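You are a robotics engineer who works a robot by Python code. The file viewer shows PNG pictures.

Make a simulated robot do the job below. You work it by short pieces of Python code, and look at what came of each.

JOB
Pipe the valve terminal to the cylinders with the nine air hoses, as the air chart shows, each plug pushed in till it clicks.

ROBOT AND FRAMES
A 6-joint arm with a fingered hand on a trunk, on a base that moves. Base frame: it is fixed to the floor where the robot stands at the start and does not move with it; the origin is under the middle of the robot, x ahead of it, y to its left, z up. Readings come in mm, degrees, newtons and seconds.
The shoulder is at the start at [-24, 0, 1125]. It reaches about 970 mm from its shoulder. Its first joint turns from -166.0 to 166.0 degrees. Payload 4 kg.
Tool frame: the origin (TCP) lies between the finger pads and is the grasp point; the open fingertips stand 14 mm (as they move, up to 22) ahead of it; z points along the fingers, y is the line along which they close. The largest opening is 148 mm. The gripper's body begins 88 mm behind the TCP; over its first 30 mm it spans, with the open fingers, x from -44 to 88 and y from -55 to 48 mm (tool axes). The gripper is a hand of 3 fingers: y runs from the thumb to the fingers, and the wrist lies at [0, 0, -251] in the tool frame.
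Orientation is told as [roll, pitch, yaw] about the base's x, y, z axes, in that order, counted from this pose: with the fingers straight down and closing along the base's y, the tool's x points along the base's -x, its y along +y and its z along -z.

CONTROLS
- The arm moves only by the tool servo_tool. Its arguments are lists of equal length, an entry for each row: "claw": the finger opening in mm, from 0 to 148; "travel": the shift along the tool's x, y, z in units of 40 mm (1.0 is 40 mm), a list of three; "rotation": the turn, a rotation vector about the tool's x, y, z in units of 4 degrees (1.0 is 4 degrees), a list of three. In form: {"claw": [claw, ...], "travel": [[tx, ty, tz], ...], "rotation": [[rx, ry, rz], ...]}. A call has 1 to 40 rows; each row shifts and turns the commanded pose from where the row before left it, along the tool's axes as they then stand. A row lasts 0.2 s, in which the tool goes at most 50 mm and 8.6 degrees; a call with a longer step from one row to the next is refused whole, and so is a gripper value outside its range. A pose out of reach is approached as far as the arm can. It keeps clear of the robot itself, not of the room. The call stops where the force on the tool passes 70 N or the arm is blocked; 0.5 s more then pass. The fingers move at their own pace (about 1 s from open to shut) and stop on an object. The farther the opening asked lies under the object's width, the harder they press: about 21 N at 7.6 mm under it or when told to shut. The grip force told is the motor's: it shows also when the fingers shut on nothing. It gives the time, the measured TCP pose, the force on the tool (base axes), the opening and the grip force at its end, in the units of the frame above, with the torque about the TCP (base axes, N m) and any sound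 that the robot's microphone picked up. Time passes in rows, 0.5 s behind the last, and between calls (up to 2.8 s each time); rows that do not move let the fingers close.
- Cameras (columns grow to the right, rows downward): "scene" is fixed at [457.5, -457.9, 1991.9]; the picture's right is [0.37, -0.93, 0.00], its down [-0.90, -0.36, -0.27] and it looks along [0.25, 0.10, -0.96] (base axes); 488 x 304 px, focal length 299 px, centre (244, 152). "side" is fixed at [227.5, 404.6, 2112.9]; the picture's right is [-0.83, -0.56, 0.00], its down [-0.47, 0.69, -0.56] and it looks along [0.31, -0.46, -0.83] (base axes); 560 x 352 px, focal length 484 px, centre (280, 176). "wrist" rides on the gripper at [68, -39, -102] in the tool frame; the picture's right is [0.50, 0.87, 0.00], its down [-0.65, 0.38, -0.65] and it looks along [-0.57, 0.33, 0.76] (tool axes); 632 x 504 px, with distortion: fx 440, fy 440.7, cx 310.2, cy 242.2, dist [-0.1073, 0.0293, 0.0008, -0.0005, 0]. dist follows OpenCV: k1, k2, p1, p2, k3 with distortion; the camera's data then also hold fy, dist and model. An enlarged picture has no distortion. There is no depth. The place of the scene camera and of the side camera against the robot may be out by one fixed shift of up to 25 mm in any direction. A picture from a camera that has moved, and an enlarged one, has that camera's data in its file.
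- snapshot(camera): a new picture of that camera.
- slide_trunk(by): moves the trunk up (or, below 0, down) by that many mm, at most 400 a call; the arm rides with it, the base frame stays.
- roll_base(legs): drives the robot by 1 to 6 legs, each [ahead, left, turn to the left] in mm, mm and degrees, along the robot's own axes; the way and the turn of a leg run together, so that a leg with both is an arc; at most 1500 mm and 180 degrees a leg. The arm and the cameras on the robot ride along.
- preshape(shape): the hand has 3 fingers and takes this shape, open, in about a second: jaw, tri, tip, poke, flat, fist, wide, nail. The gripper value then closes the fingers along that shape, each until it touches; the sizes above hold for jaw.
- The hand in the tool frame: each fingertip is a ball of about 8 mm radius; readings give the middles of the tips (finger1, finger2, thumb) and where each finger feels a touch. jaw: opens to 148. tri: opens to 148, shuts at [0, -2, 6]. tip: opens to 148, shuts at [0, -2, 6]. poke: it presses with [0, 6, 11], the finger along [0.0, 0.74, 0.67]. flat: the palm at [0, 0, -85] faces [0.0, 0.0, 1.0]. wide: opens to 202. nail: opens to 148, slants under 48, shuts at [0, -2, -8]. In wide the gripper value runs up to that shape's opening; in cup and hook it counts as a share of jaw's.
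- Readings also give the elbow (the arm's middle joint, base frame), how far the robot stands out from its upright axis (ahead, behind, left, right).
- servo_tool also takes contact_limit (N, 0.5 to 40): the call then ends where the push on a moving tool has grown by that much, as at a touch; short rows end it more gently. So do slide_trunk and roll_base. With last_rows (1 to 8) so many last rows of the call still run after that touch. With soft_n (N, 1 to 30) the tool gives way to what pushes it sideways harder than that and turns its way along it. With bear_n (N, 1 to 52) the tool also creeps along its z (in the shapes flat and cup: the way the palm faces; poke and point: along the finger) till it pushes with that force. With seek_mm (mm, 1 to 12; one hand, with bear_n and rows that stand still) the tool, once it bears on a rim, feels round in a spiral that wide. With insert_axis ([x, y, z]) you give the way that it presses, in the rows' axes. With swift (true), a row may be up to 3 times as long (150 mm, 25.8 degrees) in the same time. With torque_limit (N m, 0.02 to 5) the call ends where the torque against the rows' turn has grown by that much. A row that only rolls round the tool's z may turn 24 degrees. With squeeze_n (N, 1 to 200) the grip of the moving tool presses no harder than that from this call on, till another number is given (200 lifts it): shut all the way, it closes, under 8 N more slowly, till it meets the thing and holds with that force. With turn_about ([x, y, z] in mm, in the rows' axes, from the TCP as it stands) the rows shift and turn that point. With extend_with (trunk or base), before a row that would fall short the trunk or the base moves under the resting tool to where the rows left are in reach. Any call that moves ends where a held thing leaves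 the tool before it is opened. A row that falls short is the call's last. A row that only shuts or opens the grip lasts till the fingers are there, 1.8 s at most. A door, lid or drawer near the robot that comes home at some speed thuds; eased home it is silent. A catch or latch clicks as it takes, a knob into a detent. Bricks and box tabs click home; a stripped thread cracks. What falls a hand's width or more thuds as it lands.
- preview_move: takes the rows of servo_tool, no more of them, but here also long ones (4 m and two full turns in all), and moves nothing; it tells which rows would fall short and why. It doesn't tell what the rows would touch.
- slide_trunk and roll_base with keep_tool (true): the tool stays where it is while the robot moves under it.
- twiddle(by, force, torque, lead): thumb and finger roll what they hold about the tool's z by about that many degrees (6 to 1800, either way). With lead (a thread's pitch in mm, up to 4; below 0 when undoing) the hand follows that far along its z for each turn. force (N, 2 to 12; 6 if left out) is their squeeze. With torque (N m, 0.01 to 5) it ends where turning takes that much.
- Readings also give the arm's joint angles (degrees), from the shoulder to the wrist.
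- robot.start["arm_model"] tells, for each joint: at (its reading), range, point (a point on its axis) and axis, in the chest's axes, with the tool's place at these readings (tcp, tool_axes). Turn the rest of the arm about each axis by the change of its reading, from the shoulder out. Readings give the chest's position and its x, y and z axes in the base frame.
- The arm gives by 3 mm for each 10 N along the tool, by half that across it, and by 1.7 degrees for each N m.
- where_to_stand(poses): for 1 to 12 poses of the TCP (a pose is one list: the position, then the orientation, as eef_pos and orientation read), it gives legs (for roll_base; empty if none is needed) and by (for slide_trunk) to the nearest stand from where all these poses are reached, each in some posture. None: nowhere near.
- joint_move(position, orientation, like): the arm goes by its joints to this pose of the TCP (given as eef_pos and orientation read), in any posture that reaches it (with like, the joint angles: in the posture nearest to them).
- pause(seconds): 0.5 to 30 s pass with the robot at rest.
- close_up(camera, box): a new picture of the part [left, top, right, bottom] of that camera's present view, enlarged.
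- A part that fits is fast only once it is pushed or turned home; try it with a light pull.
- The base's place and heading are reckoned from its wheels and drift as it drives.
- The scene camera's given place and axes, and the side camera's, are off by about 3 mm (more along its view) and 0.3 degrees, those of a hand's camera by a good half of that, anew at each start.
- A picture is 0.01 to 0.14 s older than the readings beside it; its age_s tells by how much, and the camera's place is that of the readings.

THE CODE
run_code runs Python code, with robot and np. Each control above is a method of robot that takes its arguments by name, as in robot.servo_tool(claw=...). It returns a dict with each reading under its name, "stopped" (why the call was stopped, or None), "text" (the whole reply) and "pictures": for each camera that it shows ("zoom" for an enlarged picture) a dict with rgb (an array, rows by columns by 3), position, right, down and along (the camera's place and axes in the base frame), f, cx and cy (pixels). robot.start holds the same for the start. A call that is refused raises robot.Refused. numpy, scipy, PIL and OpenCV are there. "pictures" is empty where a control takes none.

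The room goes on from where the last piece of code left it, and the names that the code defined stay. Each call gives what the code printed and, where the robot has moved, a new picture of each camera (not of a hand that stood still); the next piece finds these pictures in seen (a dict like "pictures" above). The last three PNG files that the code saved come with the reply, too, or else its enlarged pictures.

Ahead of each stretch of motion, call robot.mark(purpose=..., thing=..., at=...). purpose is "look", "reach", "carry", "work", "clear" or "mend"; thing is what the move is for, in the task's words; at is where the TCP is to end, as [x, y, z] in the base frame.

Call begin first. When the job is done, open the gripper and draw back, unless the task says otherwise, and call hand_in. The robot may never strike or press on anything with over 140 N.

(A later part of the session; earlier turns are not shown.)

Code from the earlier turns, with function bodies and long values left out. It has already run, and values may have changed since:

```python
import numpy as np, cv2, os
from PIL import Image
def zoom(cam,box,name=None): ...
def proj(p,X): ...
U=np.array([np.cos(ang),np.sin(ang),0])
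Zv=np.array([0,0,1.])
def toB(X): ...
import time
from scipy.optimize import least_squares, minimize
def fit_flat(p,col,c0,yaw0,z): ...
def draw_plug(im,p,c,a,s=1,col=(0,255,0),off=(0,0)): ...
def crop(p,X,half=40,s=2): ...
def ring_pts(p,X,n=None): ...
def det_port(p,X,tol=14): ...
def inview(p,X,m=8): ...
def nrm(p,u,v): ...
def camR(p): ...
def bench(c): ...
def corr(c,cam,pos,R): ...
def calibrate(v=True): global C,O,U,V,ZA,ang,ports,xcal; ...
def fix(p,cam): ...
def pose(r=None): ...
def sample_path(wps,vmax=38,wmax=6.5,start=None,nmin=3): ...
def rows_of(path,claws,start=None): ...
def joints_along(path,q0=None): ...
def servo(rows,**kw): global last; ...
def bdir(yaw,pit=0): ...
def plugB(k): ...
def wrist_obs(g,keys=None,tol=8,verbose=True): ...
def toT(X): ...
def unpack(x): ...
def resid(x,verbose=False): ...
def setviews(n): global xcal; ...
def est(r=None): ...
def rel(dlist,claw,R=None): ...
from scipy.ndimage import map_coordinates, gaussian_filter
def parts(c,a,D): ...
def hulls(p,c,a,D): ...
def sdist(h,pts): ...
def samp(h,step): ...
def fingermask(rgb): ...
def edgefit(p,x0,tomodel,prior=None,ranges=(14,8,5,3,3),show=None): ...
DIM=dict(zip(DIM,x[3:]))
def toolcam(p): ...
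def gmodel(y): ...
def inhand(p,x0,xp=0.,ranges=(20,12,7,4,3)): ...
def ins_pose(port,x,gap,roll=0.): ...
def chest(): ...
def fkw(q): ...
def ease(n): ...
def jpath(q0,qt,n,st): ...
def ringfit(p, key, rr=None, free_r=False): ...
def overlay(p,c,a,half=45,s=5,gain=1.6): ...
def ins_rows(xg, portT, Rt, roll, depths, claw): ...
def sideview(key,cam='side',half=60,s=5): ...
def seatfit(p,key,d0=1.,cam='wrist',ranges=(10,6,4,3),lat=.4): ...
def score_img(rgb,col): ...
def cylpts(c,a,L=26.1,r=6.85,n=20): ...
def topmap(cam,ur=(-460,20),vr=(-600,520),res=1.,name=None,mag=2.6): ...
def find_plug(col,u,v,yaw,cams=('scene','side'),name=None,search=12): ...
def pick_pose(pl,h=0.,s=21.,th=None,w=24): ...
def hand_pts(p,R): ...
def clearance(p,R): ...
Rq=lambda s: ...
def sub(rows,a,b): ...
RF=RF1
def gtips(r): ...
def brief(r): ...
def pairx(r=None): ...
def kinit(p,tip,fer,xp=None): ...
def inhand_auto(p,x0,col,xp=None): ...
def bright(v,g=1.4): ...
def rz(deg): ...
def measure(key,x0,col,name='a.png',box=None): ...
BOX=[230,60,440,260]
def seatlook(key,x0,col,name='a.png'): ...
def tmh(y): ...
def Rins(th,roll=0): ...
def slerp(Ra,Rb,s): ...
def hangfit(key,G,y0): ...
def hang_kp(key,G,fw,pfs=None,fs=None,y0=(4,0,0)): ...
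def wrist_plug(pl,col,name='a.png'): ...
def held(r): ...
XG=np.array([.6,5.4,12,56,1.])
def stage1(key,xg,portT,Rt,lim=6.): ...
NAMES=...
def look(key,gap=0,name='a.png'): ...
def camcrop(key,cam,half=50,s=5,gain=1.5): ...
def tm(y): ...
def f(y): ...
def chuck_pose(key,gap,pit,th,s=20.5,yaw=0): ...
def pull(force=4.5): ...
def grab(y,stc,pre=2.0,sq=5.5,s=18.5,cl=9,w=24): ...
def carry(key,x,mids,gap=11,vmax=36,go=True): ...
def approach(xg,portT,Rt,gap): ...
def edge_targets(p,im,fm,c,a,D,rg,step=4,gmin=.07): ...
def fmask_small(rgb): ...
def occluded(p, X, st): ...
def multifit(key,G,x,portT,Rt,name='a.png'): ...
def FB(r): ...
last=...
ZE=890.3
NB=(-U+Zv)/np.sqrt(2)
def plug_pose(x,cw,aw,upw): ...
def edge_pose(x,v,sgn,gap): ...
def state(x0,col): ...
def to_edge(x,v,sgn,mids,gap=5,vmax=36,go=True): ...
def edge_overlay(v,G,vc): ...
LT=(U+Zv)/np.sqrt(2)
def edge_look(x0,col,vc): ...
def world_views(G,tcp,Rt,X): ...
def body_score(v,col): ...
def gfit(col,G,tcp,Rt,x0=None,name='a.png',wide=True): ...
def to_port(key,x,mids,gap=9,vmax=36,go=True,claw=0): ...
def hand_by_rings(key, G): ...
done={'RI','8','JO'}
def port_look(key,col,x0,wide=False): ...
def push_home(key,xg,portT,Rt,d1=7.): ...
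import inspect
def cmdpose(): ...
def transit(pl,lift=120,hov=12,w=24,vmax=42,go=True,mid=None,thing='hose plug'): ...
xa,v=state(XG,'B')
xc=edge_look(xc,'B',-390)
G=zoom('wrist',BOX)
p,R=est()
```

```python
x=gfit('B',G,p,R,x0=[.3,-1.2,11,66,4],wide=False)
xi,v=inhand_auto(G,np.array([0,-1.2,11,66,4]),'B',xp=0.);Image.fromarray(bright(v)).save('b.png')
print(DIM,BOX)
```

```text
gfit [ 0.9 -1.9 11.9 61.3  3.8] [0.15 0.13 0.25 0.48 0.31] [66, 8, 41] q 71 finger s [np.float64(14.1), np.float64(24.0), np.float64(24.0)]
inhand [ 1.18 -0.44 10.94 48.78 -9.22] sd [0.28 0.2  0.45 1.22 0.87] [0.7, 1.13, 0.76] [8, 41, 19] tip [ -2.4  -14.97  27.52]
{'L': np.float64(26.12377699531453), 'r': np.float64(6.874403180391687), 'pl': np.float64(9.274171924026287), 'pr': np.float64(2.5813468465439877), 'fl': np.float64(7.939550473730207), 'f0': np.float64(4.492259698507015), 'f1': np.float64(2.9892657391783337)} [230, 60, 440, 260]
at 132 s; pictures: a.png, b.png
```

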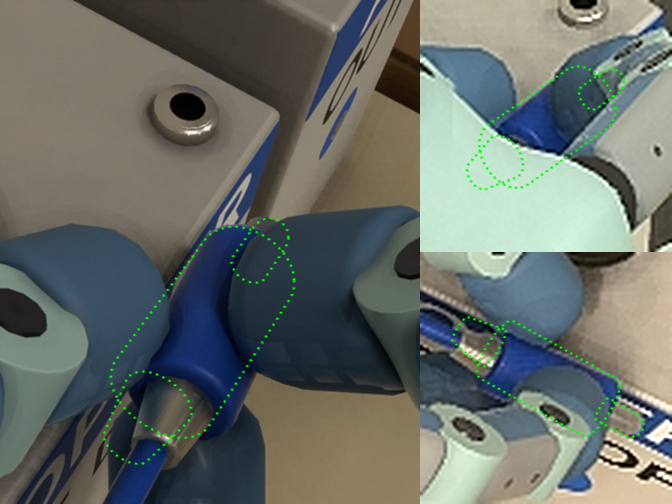

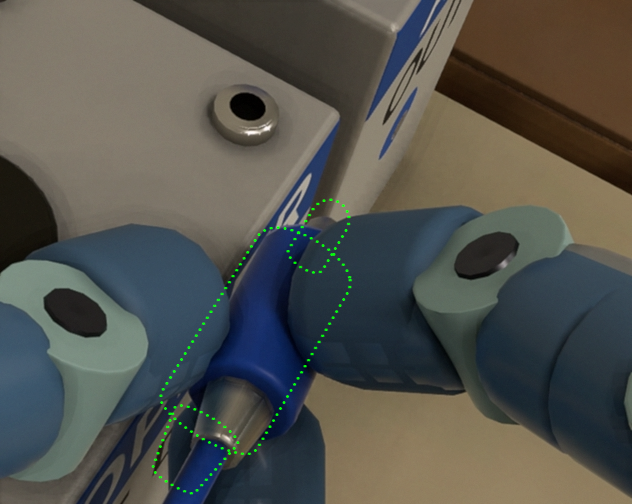

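```python
from scipy.optimize import differential_evolution
_t=np.linspace(0,2*np.pi,32,endpoint=False);_h=DIM['L']/2;_r=DIM['r'];_p=DIM['pr']
_PROF=[[(_h,_p)]+[(_h+DIM['pl']-_p+_p*np.sin(x),_p*np.cos(x)) for x in (0,.6,1.1,1.5)],[(_h,_r-.8),(_h-.8,_r),(-_h+.8,_r),(-_h,_r-.8)],[(-_h,DIM['f0']),(-_h-DIM['fl'],DIM['f1'])],[(-_h-DIM['fl'],2.),(-_h-DIM['fl']-5,2.)]]
_M=[np.array([(s,r*np.cos(t),r*np.sin(t)) for s,r in pr for t in _t]) for pr in _PROF];_I=np.cumsum([0]+[len(m) for m in _M]);_MM=np.concatenate(_M)
def fhulls(p,c,a,sh=(0,0)):
    e1=np.cross(a,[.3,.5,.8]);e1/=np.linalg.norm(e1);X=c-p['position']+_MM@np.array([a,e1,np.cross(a,e1)])
    z=X@p['along'];uv=np.stack([X@p['right']/z*p['f']+p['cx']+sh[0],X@p['down']/z*p['f']+p['cy']+sh[1]],1).astype(np.float32)
    return [cv2.convexHull(uv[_I[i]:_I[i+1]])[:,0] for i in range(4)]
def classes(rgb,col,sg):
    im=gaussian_filter(rgb.astype(np.float32),(sg,sg,0));r,g,b=im[...,0],im[...,1],im[...,2];s=r+g+b+1
    if col=='B': x=((b-g)/s-0.2)/0.07
    elif col=='R': x=((r-g)/s-0.2)/0.12
    else: x=np.minimum((.47-s/np.percentile(s,80))/.1,(0.1-(b-r)/s)/.04)
    fin=((b-r)/s>.06)&((b-g)/s<.17)&((g-r)/s>.04)
    return np.clip(x,-1,1),fin
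def prep(views,col,tcp,Rt):
    for v in views:
        p=v['p'];sb,fin=classes(p['rgb'],col,.7);v['mm']=p['f']/np.linalg.norm(tcp+Rt@[0,0,8.]-p['position']);occ=v['fm']&(sb<.5)
        if not v['far']:
            # the far finger lies behind the plug
            yy,xx=np.mgrid[:sb.shape[0],:sb.shape[1]];Q=np.stack([xx,yy],-1).astype(np.float32);D=[]
            for t in last['fingertips']:
                t=np.array(t);e=t*[1,1,0]/np.linalg.norm(t[:2]);P=proj(p,[tcp+Rt@(t+(e*.7-[0,0,.7])*k) for k in (0,8,16,24)]);D.append(np.min([np.linalg.norm(Q-q,axis=-1) for q in P],0))
            far=(D[1]<D[0]*.9)&(D[1]<D[2]*.9);occ&=~far
        sm=np.where(sb>.3,-1.,np.where(fin,-1.,.35)).astype(np.float32);sb=sb.copy();sb[occ]=0;sm[occ]=0
        v['sb'],v['sm'],v['occ']=sb.astype(np.float32),sm,occ;v['E']={}
        for k,sg in enumerate((4,1.3) if not v['far'] else (1.3,.7)):
            im=np.sqrt(p['rgb'].astype(np.float32));s0=1. if not v['far'] else .6
            gx=gaussian_filter(im,(s0,s0,0),order=(0,1,0));gy=gaussian_filter(im,(s0,s0,0),order=(1,0,0))
            A,B,Cc=(gx*gx).sum(-1),(gy*gy).sum(-1),(gx*gy).sum(-1);m=A+B;w=np.tanh(np.sqrt(m)/(.3 if not v['far'] else .9))/(m+1e-9);w[occ]=0
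            v['E'][k]=np.stack([gaussian_filter(x*w,sg) for x in (A,B,Cc)],-1).astype(np.float32)*(1.8 if k==0 else 1.15)
def vscore(v,c,a,lev,sh=(0,0),lam=2.5):
    p=v['p'];hs=fhulls(p,c,a,sh);al=np.concatenate(hs);H,W_=v['sb'].shape
    x0,y0=np.maximum(al.min(0).astype(int)-3,0);x1,y1=np.minimum(al.max(0).astype(int)+4,[W_,H])
    if x1<=x0+2 or y1<=y0+2: return -100.
    order=(0,1,2,3) if (c-p['position'])@a>0 else (3,2,1,0);cov=np.zeros((y1-y0,x1-x0),np.float32);o=0;e=0;mm=v['mm']
    for i in order[::-1]:
        h=hs[i]-[x0+.5,y0+.5];m=np.zeros(cov.shape,np.uint8);cv2.fillConvexPoly(m,(h*16).astype(np.int32),255,cv2.LINE_AA,4);m=m.astype(np.float32)/255
        S=(v['sb'] if i in(1,3) else v['sm'])[y0:y1,x0:x1];o+=(m*(1-cov)*S).sum()*(.5 if i in (0,3) else 1)
        if i<3:
            d=np.roll(h,-1,0)-h;l=np.hypot(*d.T)+1e-6;L=np.r_[0,np.cumsum(l)];n=int(max(L[-1]/(mm*.45),8));s=(np.arange(n)+.5)*L[-1]/n;k=np.searchsorted(L,s)-1
            q=h[k]+d[k]*((s-L[k])/l[k])[:,None];nn=np.stack([d[k,1],-d[k,0]],1)/l[k,None]
            vis=1-map_coordinates(cov,[q[:,1],q[:,0]],order=1,mode='nearest')
            E=cv2.remap(v['E'][lev],(q[None,:,0]+x0).astype(np.float32),(q[None,:,1]+y0).astype(np.float32),cv2.INTER_LINEAR)[0]
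            e+=(vis*(E[:,0]*nn[:,0]**2+E[:,1]*nn[:,1]**2+2*E[:,2]*nn[:,0]*nn[:,1])).sum()*L[-1]/n/mm
        cov=np.maximum(cov,m)
    return o/mm**2+lam*e*(.5 if v['far'] else 1)
def gfit2(col,G,tcp,Rt,x0=None,name='a.png',wide=True):
    T3=[RF.T@np.array(t) for t in last.get('touch',[]) if t is not None];F3=np.array([RF.T@np.array(t) for t in last['fingertips']])
    cen=np.mean(T3,0)+[0,-.3,0] if len(T3)==3 else F3.mean(0)
    views=world_views(G,tcp,Rt,tcp+Rt@np.array([0,0,12.]));prep(views,col,tcp,Rt)
    def toy(z):
        a=RF.T@gmodel(np.array([0,0,0,z[3],z[4]]))[1];return np.r_[cen+[z[0],z[1],0]+a*z[2],z[3],z[4]]
    def f(z,lev):
        c,a,_=gmodel(toy(z));c=tcp+Rt@c;a=Rt@a;o=vscore(views[0],c,a,lev);sh=z[5:].reshape(2,2) if len(z)>5 else np.zeros((2,2))
        for v,s in zip(views[1:],sh): o+=.6*vscore(v,c,a,lev,s*v['mm'])-3*(s**2).sum()
        return -o+4*(z[0]**2+z[1]**2)
    bd=[(-2,2),(-2.5,2.5),(0,13),(52,100),(-20,25)]
    if x0 is not None and not wide:
        a=RF.T@gmodel(x0)[1];d=(x0[:3]-cen)@a;bd=[(-2,2),(-2.5,2.5),(d-3,d+3),(x0[3]-12,x0[3]+12),(x0[4]-10,x0[4]+10)]
    s=differential_evolution(f,bd,args=(0,),popsize=9,maxiter=32,tol=1e-3,polish=False,seed=1)
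    z=np.r_[s.x,0,0,0,0]
    for k in (1,.5): s=minimize(f,z,args=(1,),method='Nelder-Mead',options=dict(initial_simplex=np.r_[[z],z+k*np.diag([.5,.5,.7,2,2,.6,.6,.6,.6])],maxfev=500,xatol=.03,fatol=.05,adaptive=True));z=s.x
    y=toy(z);c,a,D=gmodel(y);print('gfit2',y.round(1),'z',z.round(1),'score',round(-s.fun),'finger s',[round(float(13-(np.array(t)-c)@a),1) for t in last['fingertips']],'tip',(RF.T@(c+a*22.35)).round(1))
    c=tcp+Rt@c;a=Rt@a;vis=bright(G['rgb'])
    for h in hulls(views[0]['p'],c,a,D):
        for q in samp(h,7)[0]: cv2.circle(vis,tuple(((q-.5)*16).astype(int)),10,(0,255,0),-1,cv2.LINE_AA,4)
    Image.fromarray(np.hstack([vis[:,60:480],np.vstack([overlay(v['p'],c,a,42,3,1.4)[1] for v in views[1:]])])).save(name);return y
t0=time.time();x=gfit2('B',G,p,R);print(time.time()-t0)
```

```text
gfit2 [ 1.  -3.3 10.8 67.   1.4] z [ 1.   0.5  7.2 67.   1.4  0.5  0.5 -0.2  0.5] score 467 finger s [15.0, 23.5, 22.7] tip [  1.6 -12.   31.3]
13.989516019821167
at 132 s; pictures: a.png
```

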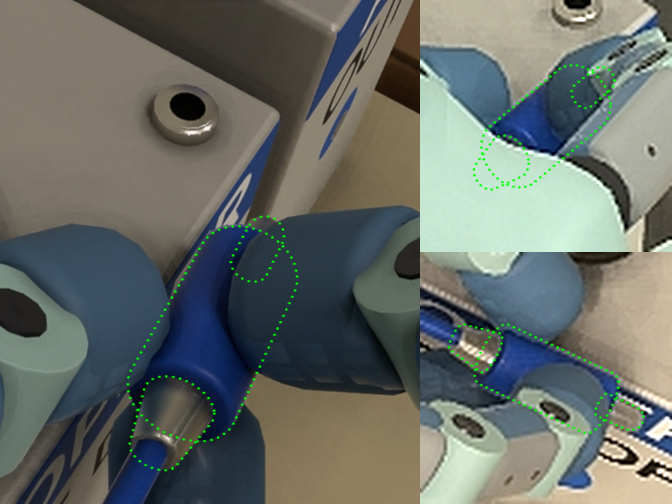

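```python
gfit_old=gfit;gfit=gfit2
r=to_port('ST',x,[(-42,-368,914,.12),(-66,-290,880,.6)])
x,portT,Rt=port_look('ST','B',x)
```

```text
15 jmin [ 14.  52.  73. -33. -62.  65.   0.] jmax [ 25.  59. 108.  77. -46.  84.   0.] dq [ 1.  3.  8. 12.  3.  6.  0.] clear [-10, 6, 20, 28, 31, 33, 37, 42, 45, 48, 48, 44, 39, 27, 20] 27
t 135.9 stop None B [ -42.9 -225.2  832.6] F [-0.3  0.4 -0.2] w 13.8 ff 11.5 q [ 25  58 100 -32 -55  73] {}
  tips [[0.3, -14.4, 5.3], [10.2, 6.9, 3.5], [-9.5, 6.2, 4.5]] touch [[-0.6, -8.3, 6.6], [5.4, 3.6, 4.5], [-5.1, 3.8, 4.0]]
rings [('SB', [0.2, 1.6, 0.7])]
gfit2 [ 1.2 -3.  11.7 72.6  2.4] z [ 1.  -0.3  7.  72.6  2.4  0.1  0.1  0.1 -0.1] score 422 finger s [15.7, 23.4, 23.0] tip [ 2.1 -9.7 33. ]
port-tip [ 9.92 -1.32  1.54] dir [ 0.99 -0.02 -0.1 ]
at 136 s; pictures: scene, wrist, side, a.png
```

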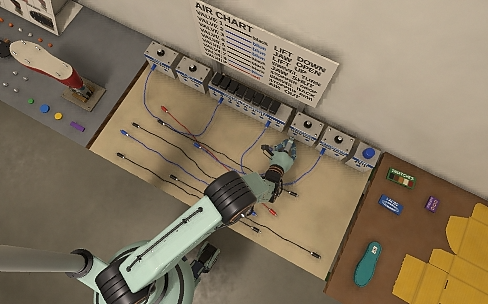

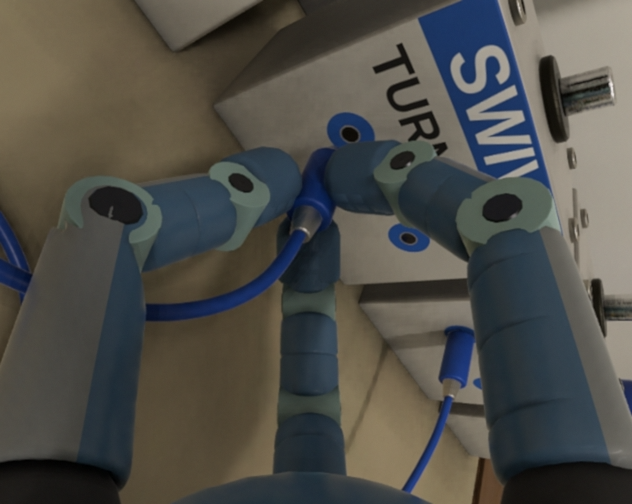

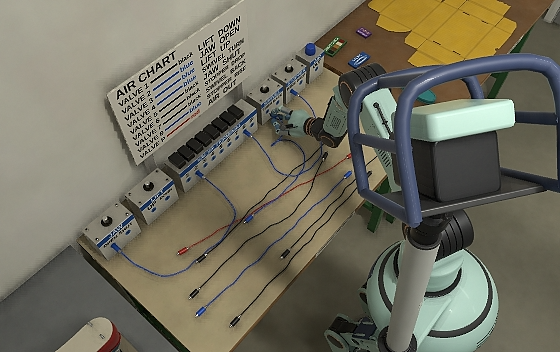

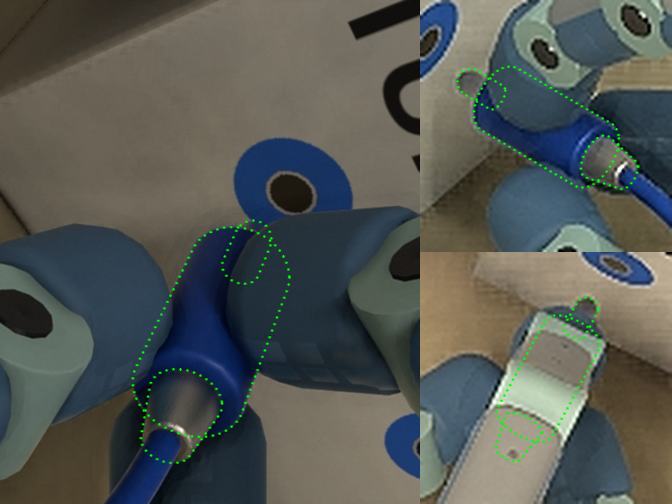

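```python
def hole_fix(portT,G=None):
    G=G or zoom('wrist',BOX);q=toolcam(G);uv=proj(q,portT)[0];mm=q['f']/np.linalg.norm(portT-q['position'])
    im=gaussian_filter(G['rgb'].astype(np.float32),(1,1,0));r,g,b=im[...,0],im[...,1],im[...,2];s=r+g+b+1
    m=((b-r)/s<.03).astype(np.uint8);n,lab,st,cen=cv2.connectedComponentsWithStats(m)
    ok=[i for i in range(1,n) if 18<st[i,4]/mm**2<60 and np.linalg.norm(cen[i]+.5-uv)<4*mm]
    if not ok: print('hole not seen');return portT
    i=ok[0];c=cv2.findContours((lab==i).astype(np.uint8),cv2.RETR_EXTERNAL,cv2.CHAIN_APPROX_NONE)[0][0];(ex,ey),ax,_=cv2.fitEllipse(c)
    d=(np.array([ex,ey])+.5-uv)/mm;print('hole off',d.round(2),'axes',(np.array(ax)/mm).round(1));return portT+q['right']*d[0]+q['down']*d[1]
portT=hole_fix(portT)
xx=x.copy();xx[3]+=1.5;xx[1]+=.2
r=push_home('ST',xx,portT,Rt)
G=look('ST')
```

```text
hole off [-0.08  0.18] axes [6.  7.7]
t 137.5 stop None B [ -29.9 -228.6  830.5] F [-5.6  0.3  1.6] w 14.4 ff 20.8 q [ 25  62  96 -32 -63  72] {}
  tips [[0.1, -12.2, 3.9], [8.5, 6.4, 4.3], [-10.6, 6.3, 4.4]] touch [[-0.8, -9.1, 6.1], [5.7, 4.0, 3.2], [-5.4, 3.2, 4.1]]
t 138.5 stop None B [ -23.4 -227.9  832.1] F [-11.7   1.7  -1.5] w 14.3 ff 20.6 q [ 25  63  94 -32 -62  73] {'heard': 'snap'}
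  tips [[0.1, -12.2, 3.9], [8.5, 6.4, 4.3], [-10.6, 6.3, 4.4]] touch [[-0.4, -7.9, 6.2], [6.1, 3.8, 2.9], [-6.3, 2.8, 3.4]]
at 139 s; pictures: scene, wrist, side, a.png
```

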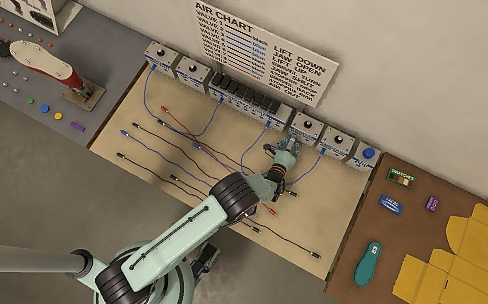

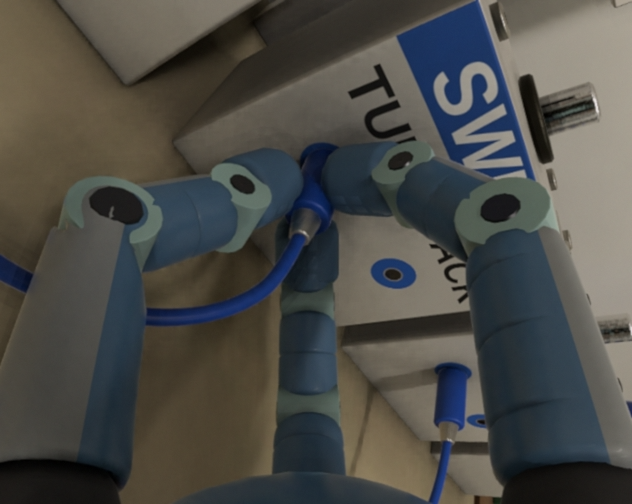

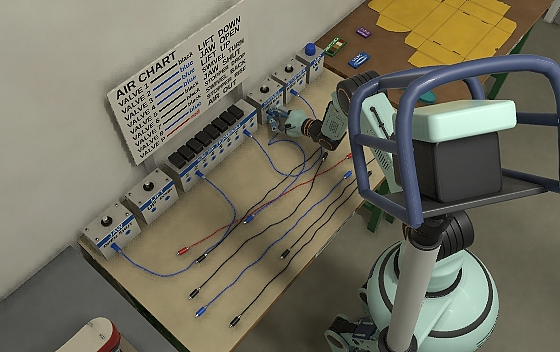

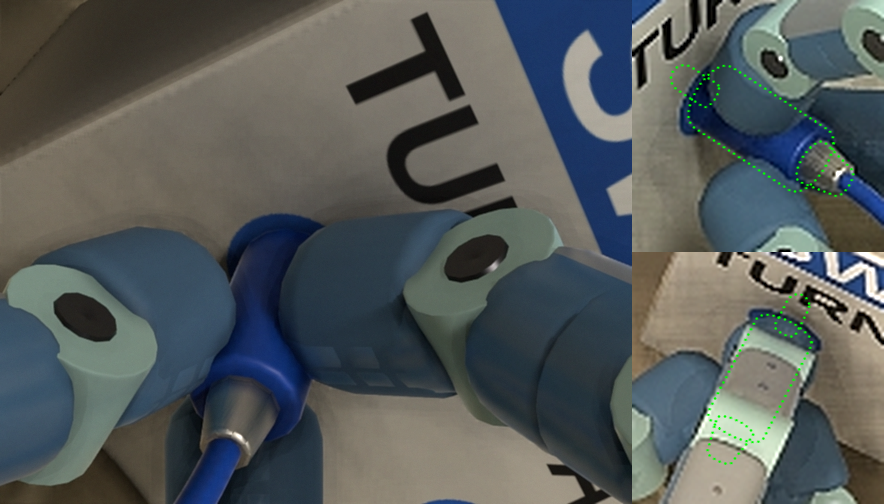

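```python
def check(key):
    robot.mark(purpose='work',thing='hose plug in '+NAMES[key]+' (light pull check)',at=(est()[0]-U*2).tolist())
    F=pull(2.5)
    if F>2.5 and held(last): done.add(key)
    print('pull',round(F,1),key in done);return F
check('ST')
pl=find_plug('B',-241,112,95,name='a.png')
topmap('scene',name='b.png');topmap('side',name='c.png')
transit(pl,go=False);
```

```text
t 139.6 stop None B [ -24.6 -227.7  830.1] F [ 4.4 -0.1  0.7] w 13.8 ff 21.0 q [ 25  63  95 -32 -62  72] {}
  tips [[-0.8, -12.4, 4.8], [8.5, 6.4, 4.3], [-9.1, 5.6, 3.8]] touch [[0.5, -7.9, 6.8], [6.0, 3.4, 3.9], [-6.5, 3.7, 4.2]]
pull 4.4 True
scene [-223.1  112.1   86.8] fill 0.69 edge [-223.   111.1   86.3] [0.49, 0.13, 0.24] [5, 20, 5]
side [-223.1  112.1   86.3] fill 0.77 edge [-223.   112.    86.3] [0.51, 0.04, 0.66] [6, 28, 5]
16 jmin [   9.   45.   95. -106.  -66.   70.    0.] jmax [ 31.  63. 108. -32. -60.  81.   0.] dq [ 4.  5.  5. 10.  2.  3.  0.] clear 47 71
at 140 s; pictures: scene, wrist, side, a.png, b.png, c.png
```

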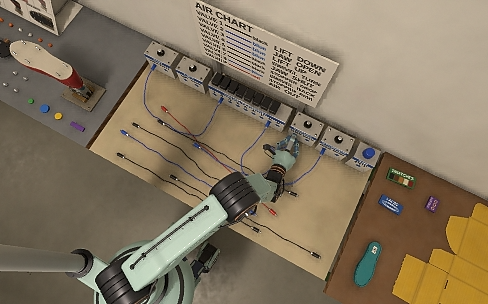

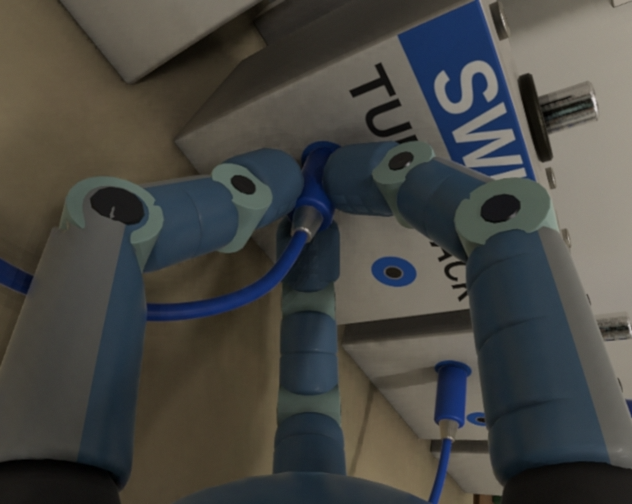

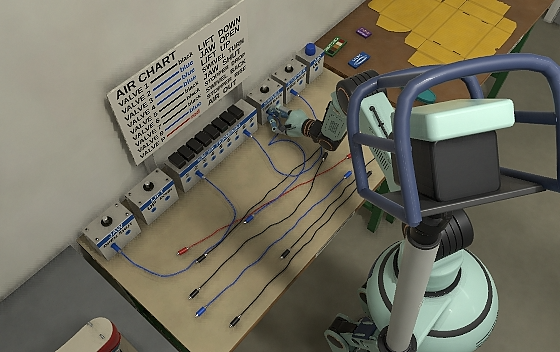

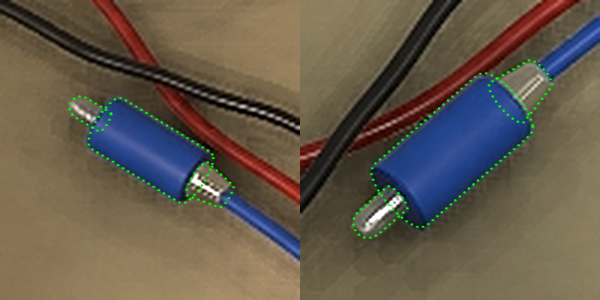

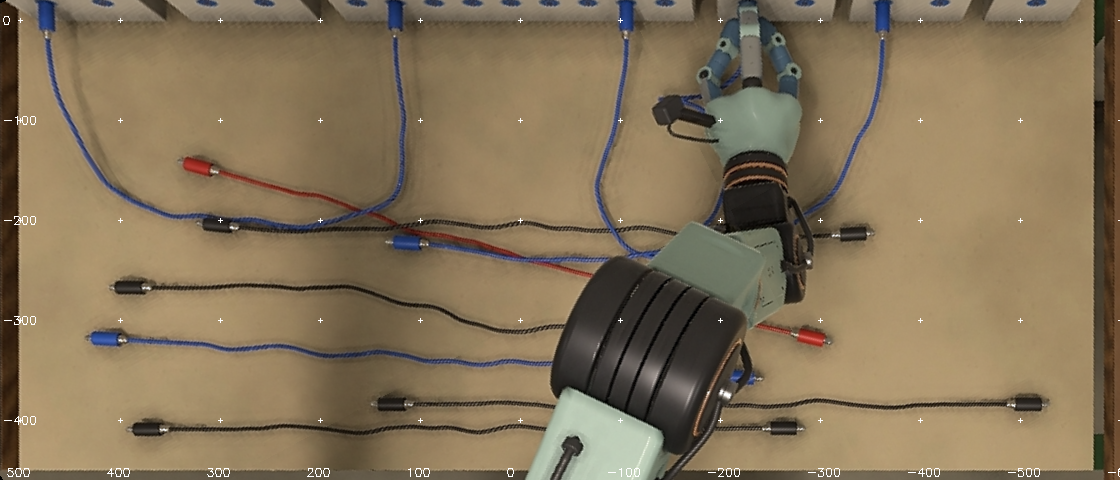

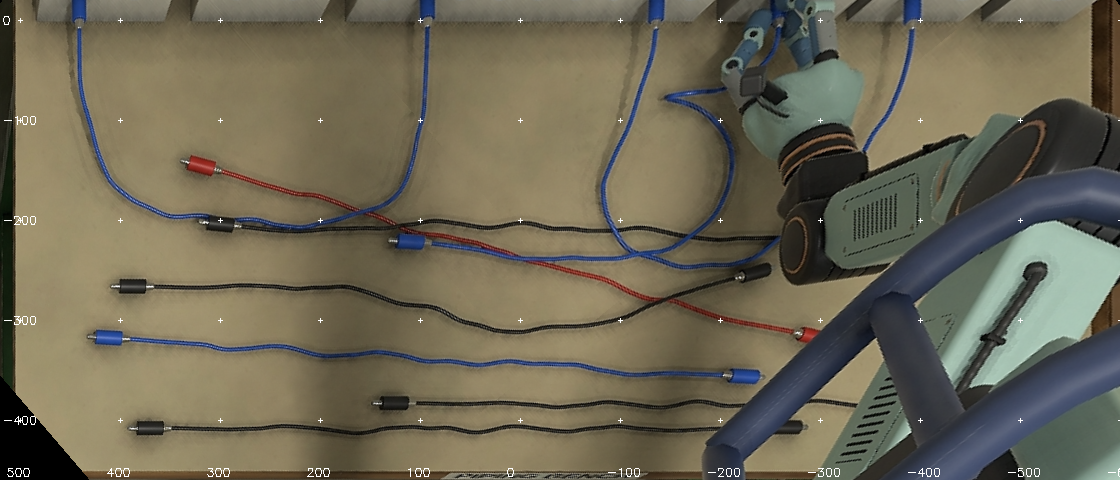

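```python
robot.mark(purpose='clear',thing='hose plug in SWIVEL TURN',at=(est()[0]-U*24).tolist())
r=transit(pl,hov=14,thing='blue hose, left plug')
y,stc=wrist_plug(pl,'B')
```

```text
16 jmin [   9.   45.   95. -106.  -66.   70.    0.] jmax [ 31.  63. 108. -32. -60.  81.   0.] dq [ 4.  5.  5. 10.  2.  3.  0.] clear 47 71
t 143.2 stop None B [-225.7  103.2  814. ] F [-0.8 -0.1 -0.2] w 24.8 ff 0.1 q [  10   53  103 -106  -60   78] {}
  tips [[0.1, -20.6, 5.4], [16.6, 10.1, 6.1], [-17.5, 10.1, 5.3]] touch []
[-225.4  102.9  813.4] [-223.5  103.8  814. ]
wrist plug [-222.7  111.6   86.1    0.1] [0.1 0.1 0.1 0.2] [0.8, 0.45, 0.47] [26, 90, 32] vs [-223.   111.5   86.3]
at 143 s; pictures: scene, wrist, side, a.png
```

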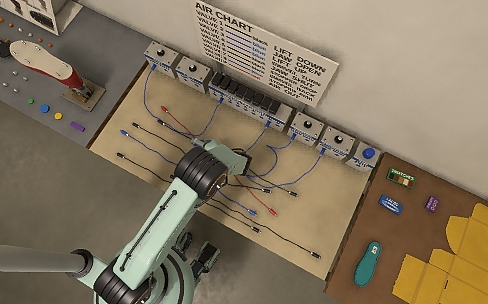

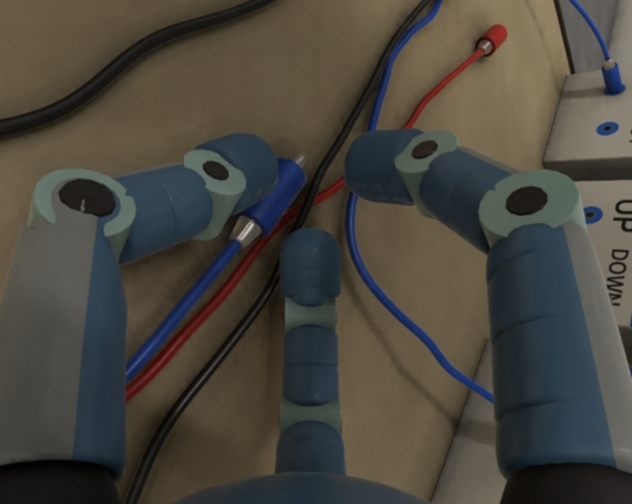

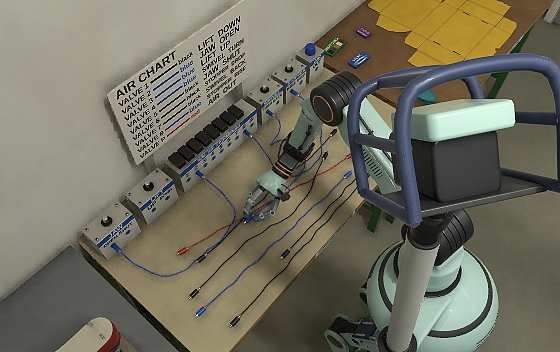

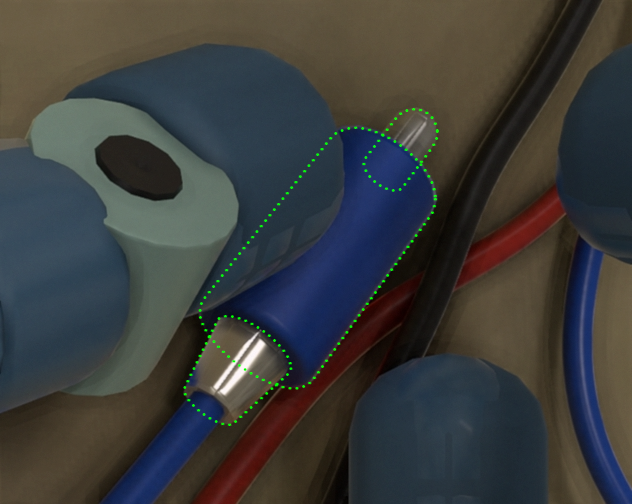

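```python
def nudge(y,stc,side,prof,s=20):
    a=bdir(y[2]);n=np.cross(Zv,a)*side;path=[]
    for d,h in prof:
        pt,Rt=pick_pose(y,h,s=s);path.append((pt+n*d,Rt))
    return servo(rows_of(path,24,stc),contact_limit=6)
robot.mark(purpose='reach',thing='blue hose, left plug (free it from the hoses beside it)',at=(pick_pose(y,4,s=20)[0]-U*27).tolist())
r=nudge(y,stc,1,[(1,10),(7,7.5),(14,5.5),(22,4.5),(27,4.5)])
y,stc=wrist_plug(y[:3]+[-23,1.5,0],'B')
```

```text
t 145.0 stop None B [-247.9  106.3  806.1] F [ 0.3 -0.3 -0.3] w 24.8 ff 0.0 q [  10   53  108 -104  -59   74] {}
  tips [[0.1, -20.6, 5.4], [16.6, 10.1, 6.1], [-17.5, 10.1, 5.3]] touch [None, [11.2, 13.5, 7.5], None]
wrist plug [-243.2  113.9   86.3    0.5] [0.1 0.1 0.1 0.2] [1.34, 0.87, 0.38] [21, 136, 32] vs [-245.7  113.1   86.1]
at 145 s; pictures: scene, wrist, side, a.png
```

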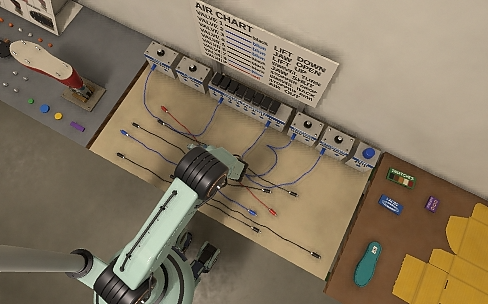

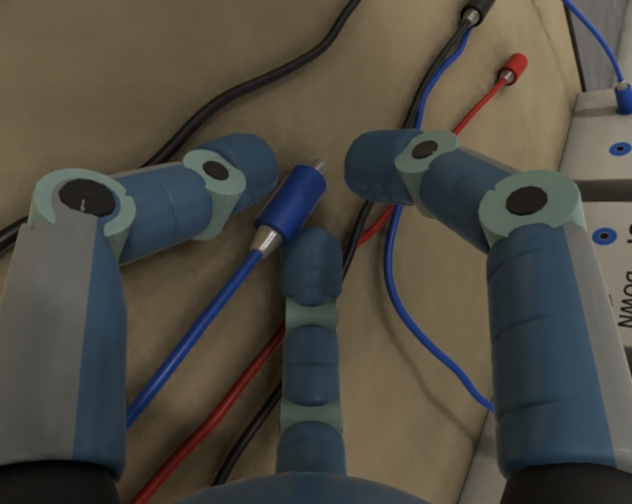

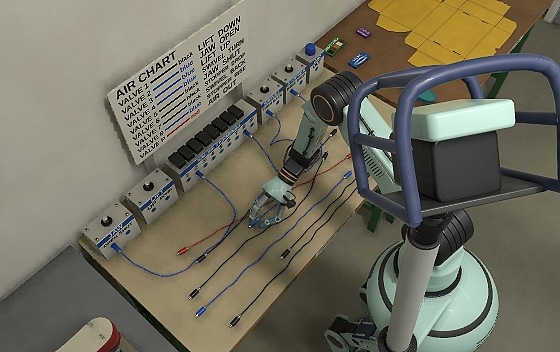

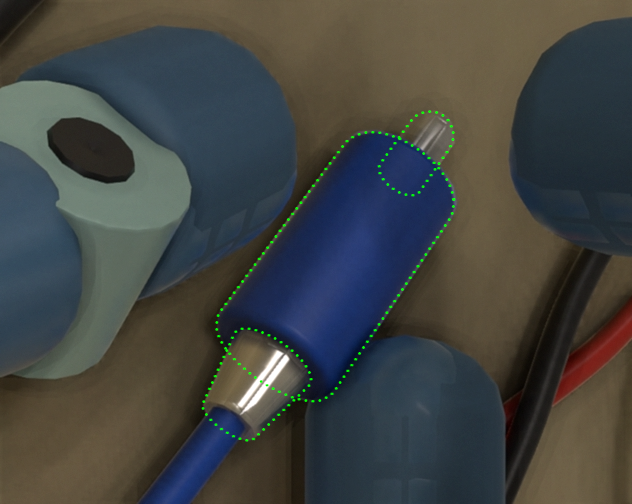

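```python
robot.mark(purpose='reach',thing='blue hose, left plug',at=pick_pose(y,y[3],s=18.5)[0].tolist())
r=grab(y,stc,pre=3,sq=5,s=18.5,w=24);print(held(r))
xa,v=state(XG,'B');Image.fromarray(v).save('a.png')
mids=[(-190,140,880,.35),(-80,205,935,.8)]
to_edge(xa,245,1,mids,gap=4,go=False)
```

```text
t 146.2 stop None B [-244.1  107.9  801.9] F [ 0.4 -1.9  3.5] w 24.7 ff 0.1 q [   9   54  106 -104  -59   74] {}
  tips [[0.1, -20.6, 5.4], [17.5, 8.9, 5.5], [-17.5, 10.1, 5.3]] touch [None, None, [-15.5, 15.1, 15.1]]
t 147.5 stop None B [-242.   107.7  798. ] F [ 0.2 -1.1  0.9] w 12.2 ff 5.1 q [   9   54  106 -104  -60   74] {}
  tips [[-0.0, -5.9, 2.4], [12.6, 4.4, 4.4], [-11.7, 6.9, 6.6]] touch [None, [7.5, 6.2, 5.4], [-5.1, 7.7, 7.1]]
True
inhand [ 0.95  4.37 11.71 56.14 -2.16] sd [0.3  0.23 0.52 0.69 0.54] [0.82, 0.33, 0.16] [13, 23, 26] tip [ 0.11 -8.07 30.25]
  pair up 2.4 s 18.9; third up 13.7 s 15.0
12 jmin [  -5.   43.   80. -104.  -60.   46.    0.] jmax [  9.  57. 109. -77. -54.  75.   0.] dq [2. 4. 6. 5. 1. 6. 0.] clear [191, 188, 170, 147, 125, 107, 88, 66, 42, 16, -6, -10]
at 148 s; pictures: scene, wrist, side, a.png
```

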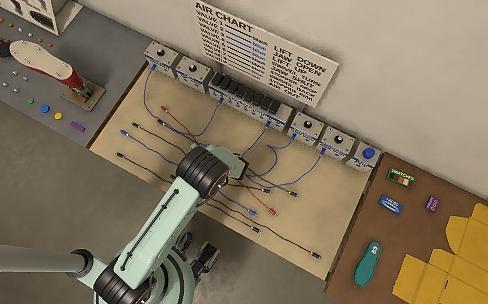

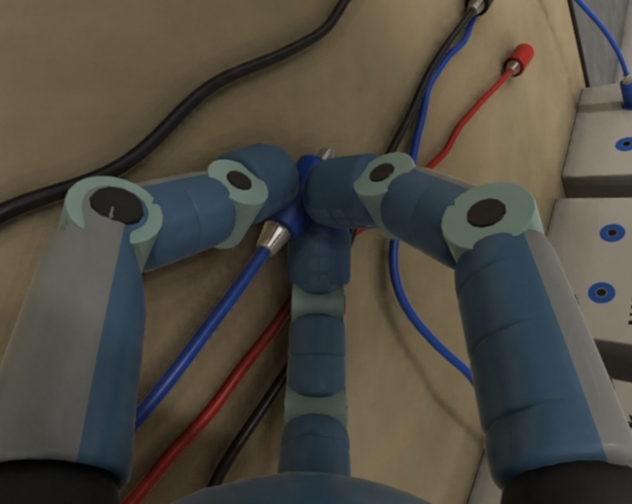

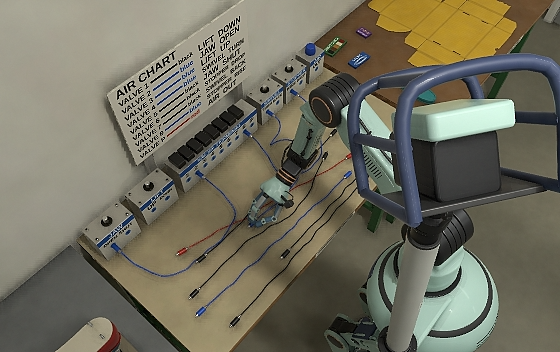

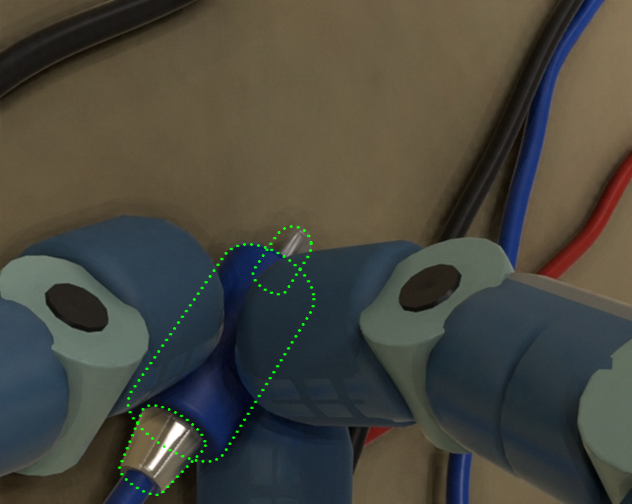

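```python
def clr_all(p,R): return [round(min(np.hypot(max(-b[0],0),max(b[2]-891,0)),np.hypot(max(12-b[0],0),max(b[2]-925,0)) if abs(b[1])<180+r else 99,90-b[0])-r) for b,r in hand_pts(p,R)]
cl=clr_all(*edge_pose(xa,250,1,-5));print(cl);assert min(cl[12:])>8
robot.mark(purpose='carry',thing='blue hose plug (to seat it in the fingers on the block edge)',at=edge_pose(xa,250,1,4)[0].tolist())
r=to_edge(xa,250,1,mids,gap=5)
xc=edge_look(xa,'B',250)
```

```text
[16, 40, 68, 81, 2, 14, 29, 21, 4, 16, 33, 52, 20, 109, 65, 83]
12 jmin [  -6.   43.   80. -104.  -60.   46.    0.] jmax [  9.  57. 109. -77. -54.  75.   0.] dq [2. 4. 6. 5. 1. 6. 0.] clear [191, 188, 170, 147, 125, 106, 87, 65, 41, 17, -5, -10]
t 150.5 stop None B [-20.3 242.6 909.5] F [-0.7  0.   0.6] w 12.1 ff 5.0 q [ -6  56  82 -76 -54  46] {}
  tips [[-0.0, -5.9, 2.4], [12.6, 4.4, 4.4], [-11.7, 6.9, 6.6]] touch [None, [6.5, 6.4, 6.5], [-6.1, 8.2, 6.0]]
[-20.6 242.  909.3] [-16.6 242.7 904.8]
inhand [ 1.24  4.89 12.79 55.24 -2.56] sd [0.24 0.18 0.4  0.54 0.41] [0.23, 0.51, 0.06] [20, 34, 27] tip [ 0.24 -7.83 31.12]
  pair up 3.5 s 19.4; third up 14.8 s 15.4
gap 10.0 lat 0.7 dir [-0.01  1.    0.01]
at 150 s; pictures: scene, wrist, side, a.png
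```

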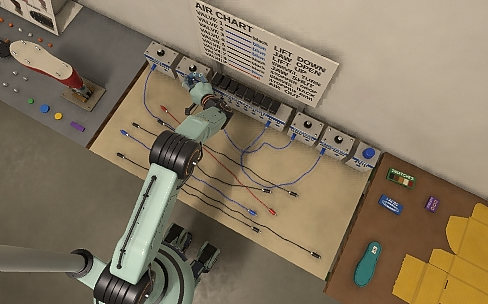

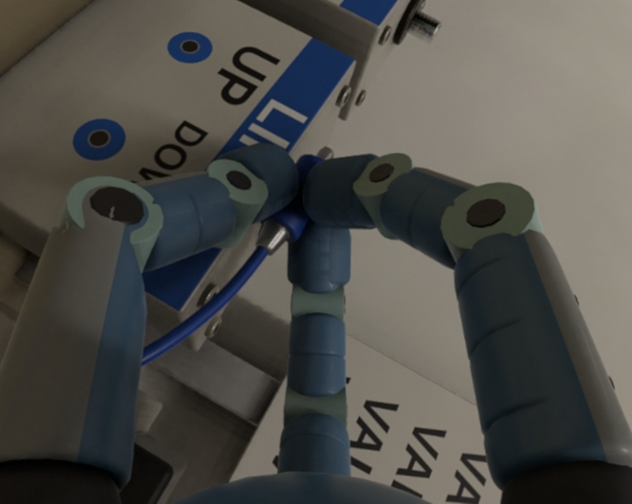

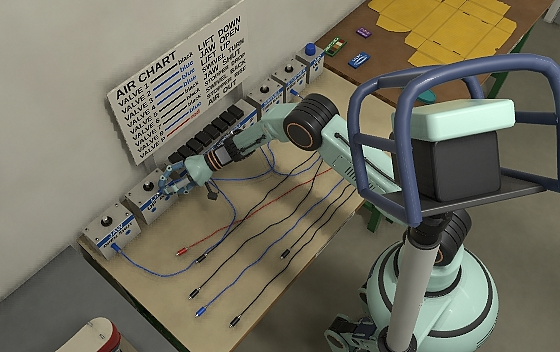

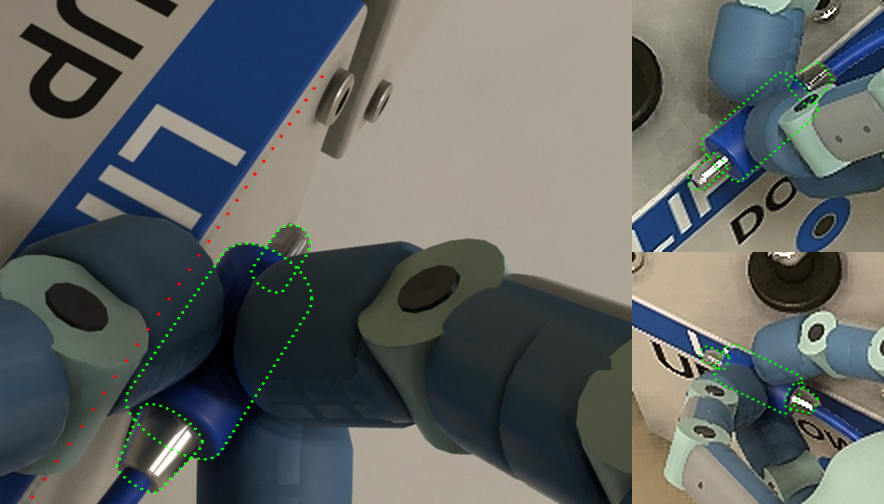

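```python
def caged(r):
    T=[None if t is None else RF.T@np.array(t) for t in r['touch']];F=[RF.T@np.array(t) for t in r['fingertips']]
    d=[round(float(F[i][1]-T[i][1]),1) if T[i] is not None else None for i in (1,2)];print('pair below',d,'top',T[0] is not None);return d
robot.mark(purpose='work',thing='blue hose plug (seat it in the fingers)',at=(est()[0]-NB*18).tolist())
r=servo(rel([-NB*5-LT*1.8,-NB*5-LT*1.2]+[-NB*4]*3,9),contact_limit=13);caged(r)
G=zoom('wrist',BOX);p,R=est();x=gfit2('B',G,p,R)
```

```text
t 152.0 stop stopped in row 5: the force on the tool changed by as much as was asked; the commanded pose now lies on the row's line, as far along as the tool got B [-13.4 240.  898.6] F [-5.3 -0.8  1.9] w 11.3 ff 5.3 q [ -5  58  79 -77 -54  46] {'stopped in row 5': "the force on the tool changed by as much as was asked; the commanded pose now lies on the row's line, as far along as the tool got"}
  tips [[-0.1, -8.7, 2.6], [11.2, 0.7, 2.8], [-11.7, 7.7, 5.7]] touch [[0.4, -3.8, 8.6], [5.6, 2.7, 5.5], [-7.0, 6.6, 6.2]]
pair below [-2.0, 1.1] top True
gfit2 [-0.6  1.9  9.6 57.2 -3.3] z [-0.1  2.2  3.4 57.2 -3.3 -0.9  0.9  0.1 -0.1] score 409 finger s [13.2, 18.7, 18.8] tip [ -1.9 -10.2  28.4]
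at 152 s; pictures: scene, wrist, side, a.png
```

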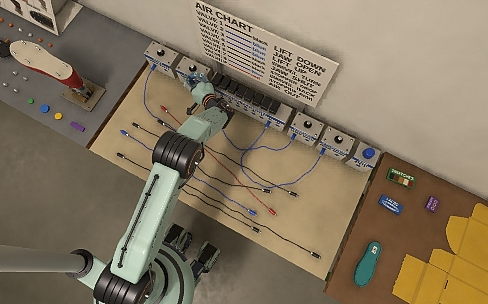

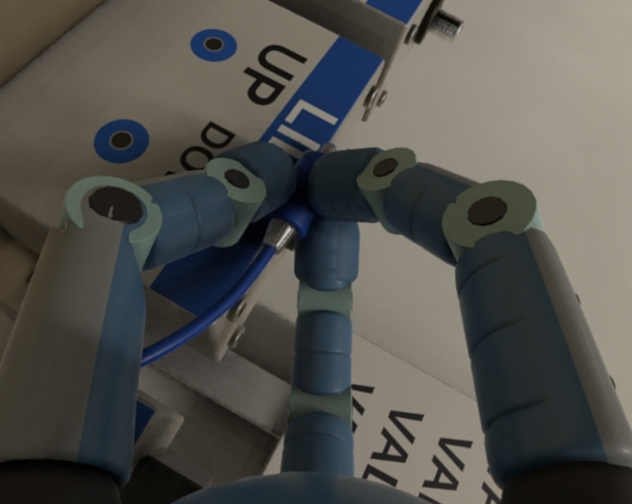

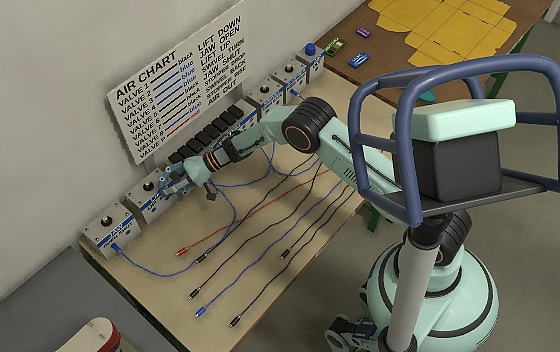

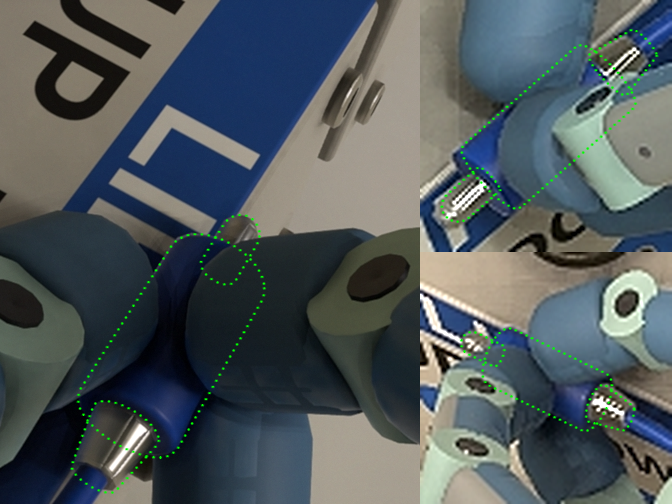

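```python
def section(x):
    p,R=est();c,a,D=gmodel(x);E=lambda q:(toB(p+R@q)-[0,0,ZE])[[0,2]].round(1).tolist()
    up=RF@np.array([0,-1.,0]);up-=a*(up@a);up/=np.linalg.norm(up);sd=np.cross(a,up);an=[]
    for t in last['fingertips']:
        d=np.array(t)-c;an.append((round(float(np.degrees(np.arctan2(d@up,abs(d@sd))))),round(float(np.hypot(d@up,d@sd)),1)))
    print('plug(u,z-ZE)',E(c),'tips',[E(np.array(t)) for t in last['fingertips']],'angle,dist',an)
section(x)
```

```text
plug(u,z-ZE) [-8.2, 3.6] tips [[-17.1, 12.7], [-3.7, 15.3], [-14.1, -6.5]] angle,dist [(90, 12.7), (24, 12.4), (-16, 11.8)]
at 152 s; pictures: none, as the robot has not moved
```

```python
d=U*.83-Zv*.55
r=servo(rel([d*1,d*2,d*2,d*2],9),squeeze_n=2.);caged(r)
G=zoom('wrist',BOX);p,R=est();x=gfit2('B',G,p,R);section(x)
```

```text
t 153.5 stop None B [ -8.3 240.8 892.2] F [-5.8 -0.1  1.3] w 13.1 ff 2.2 q [ -5  59  77 -78 -54  47] {}
  tips [[-4.0, -14.4, 5.2], [12.6, 3.9, 4.6], [-13.0, 7.3, 5.8]] touch [[-3.5, -8.8, 8.1], [6.7, 3.6, 8.6], [-7.3, 5.2, 6.7]]
pair below [0.3, 2.0] top True
gfit2 [-2.5 -1.9  9.2 62.7 -9.7] z [-0.9 -0.9  1.6 62.7 -9.7  0.   0.7  0.1  0.4] score 588 finger s [10.6, 22.2, 18.3] tip [ -6.2 -12.   28.8]
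plug(u,z-ZE) [-7.2, -2.1] tips [[-17.3, 5.6], [4.7, 7.1], [-10.5, -13.9]] angle,dist [(80, 13.0), (-8, 14.1), (-35, 13.4)]
at 153 s; pictures: scene, wrist, side, a.png
```

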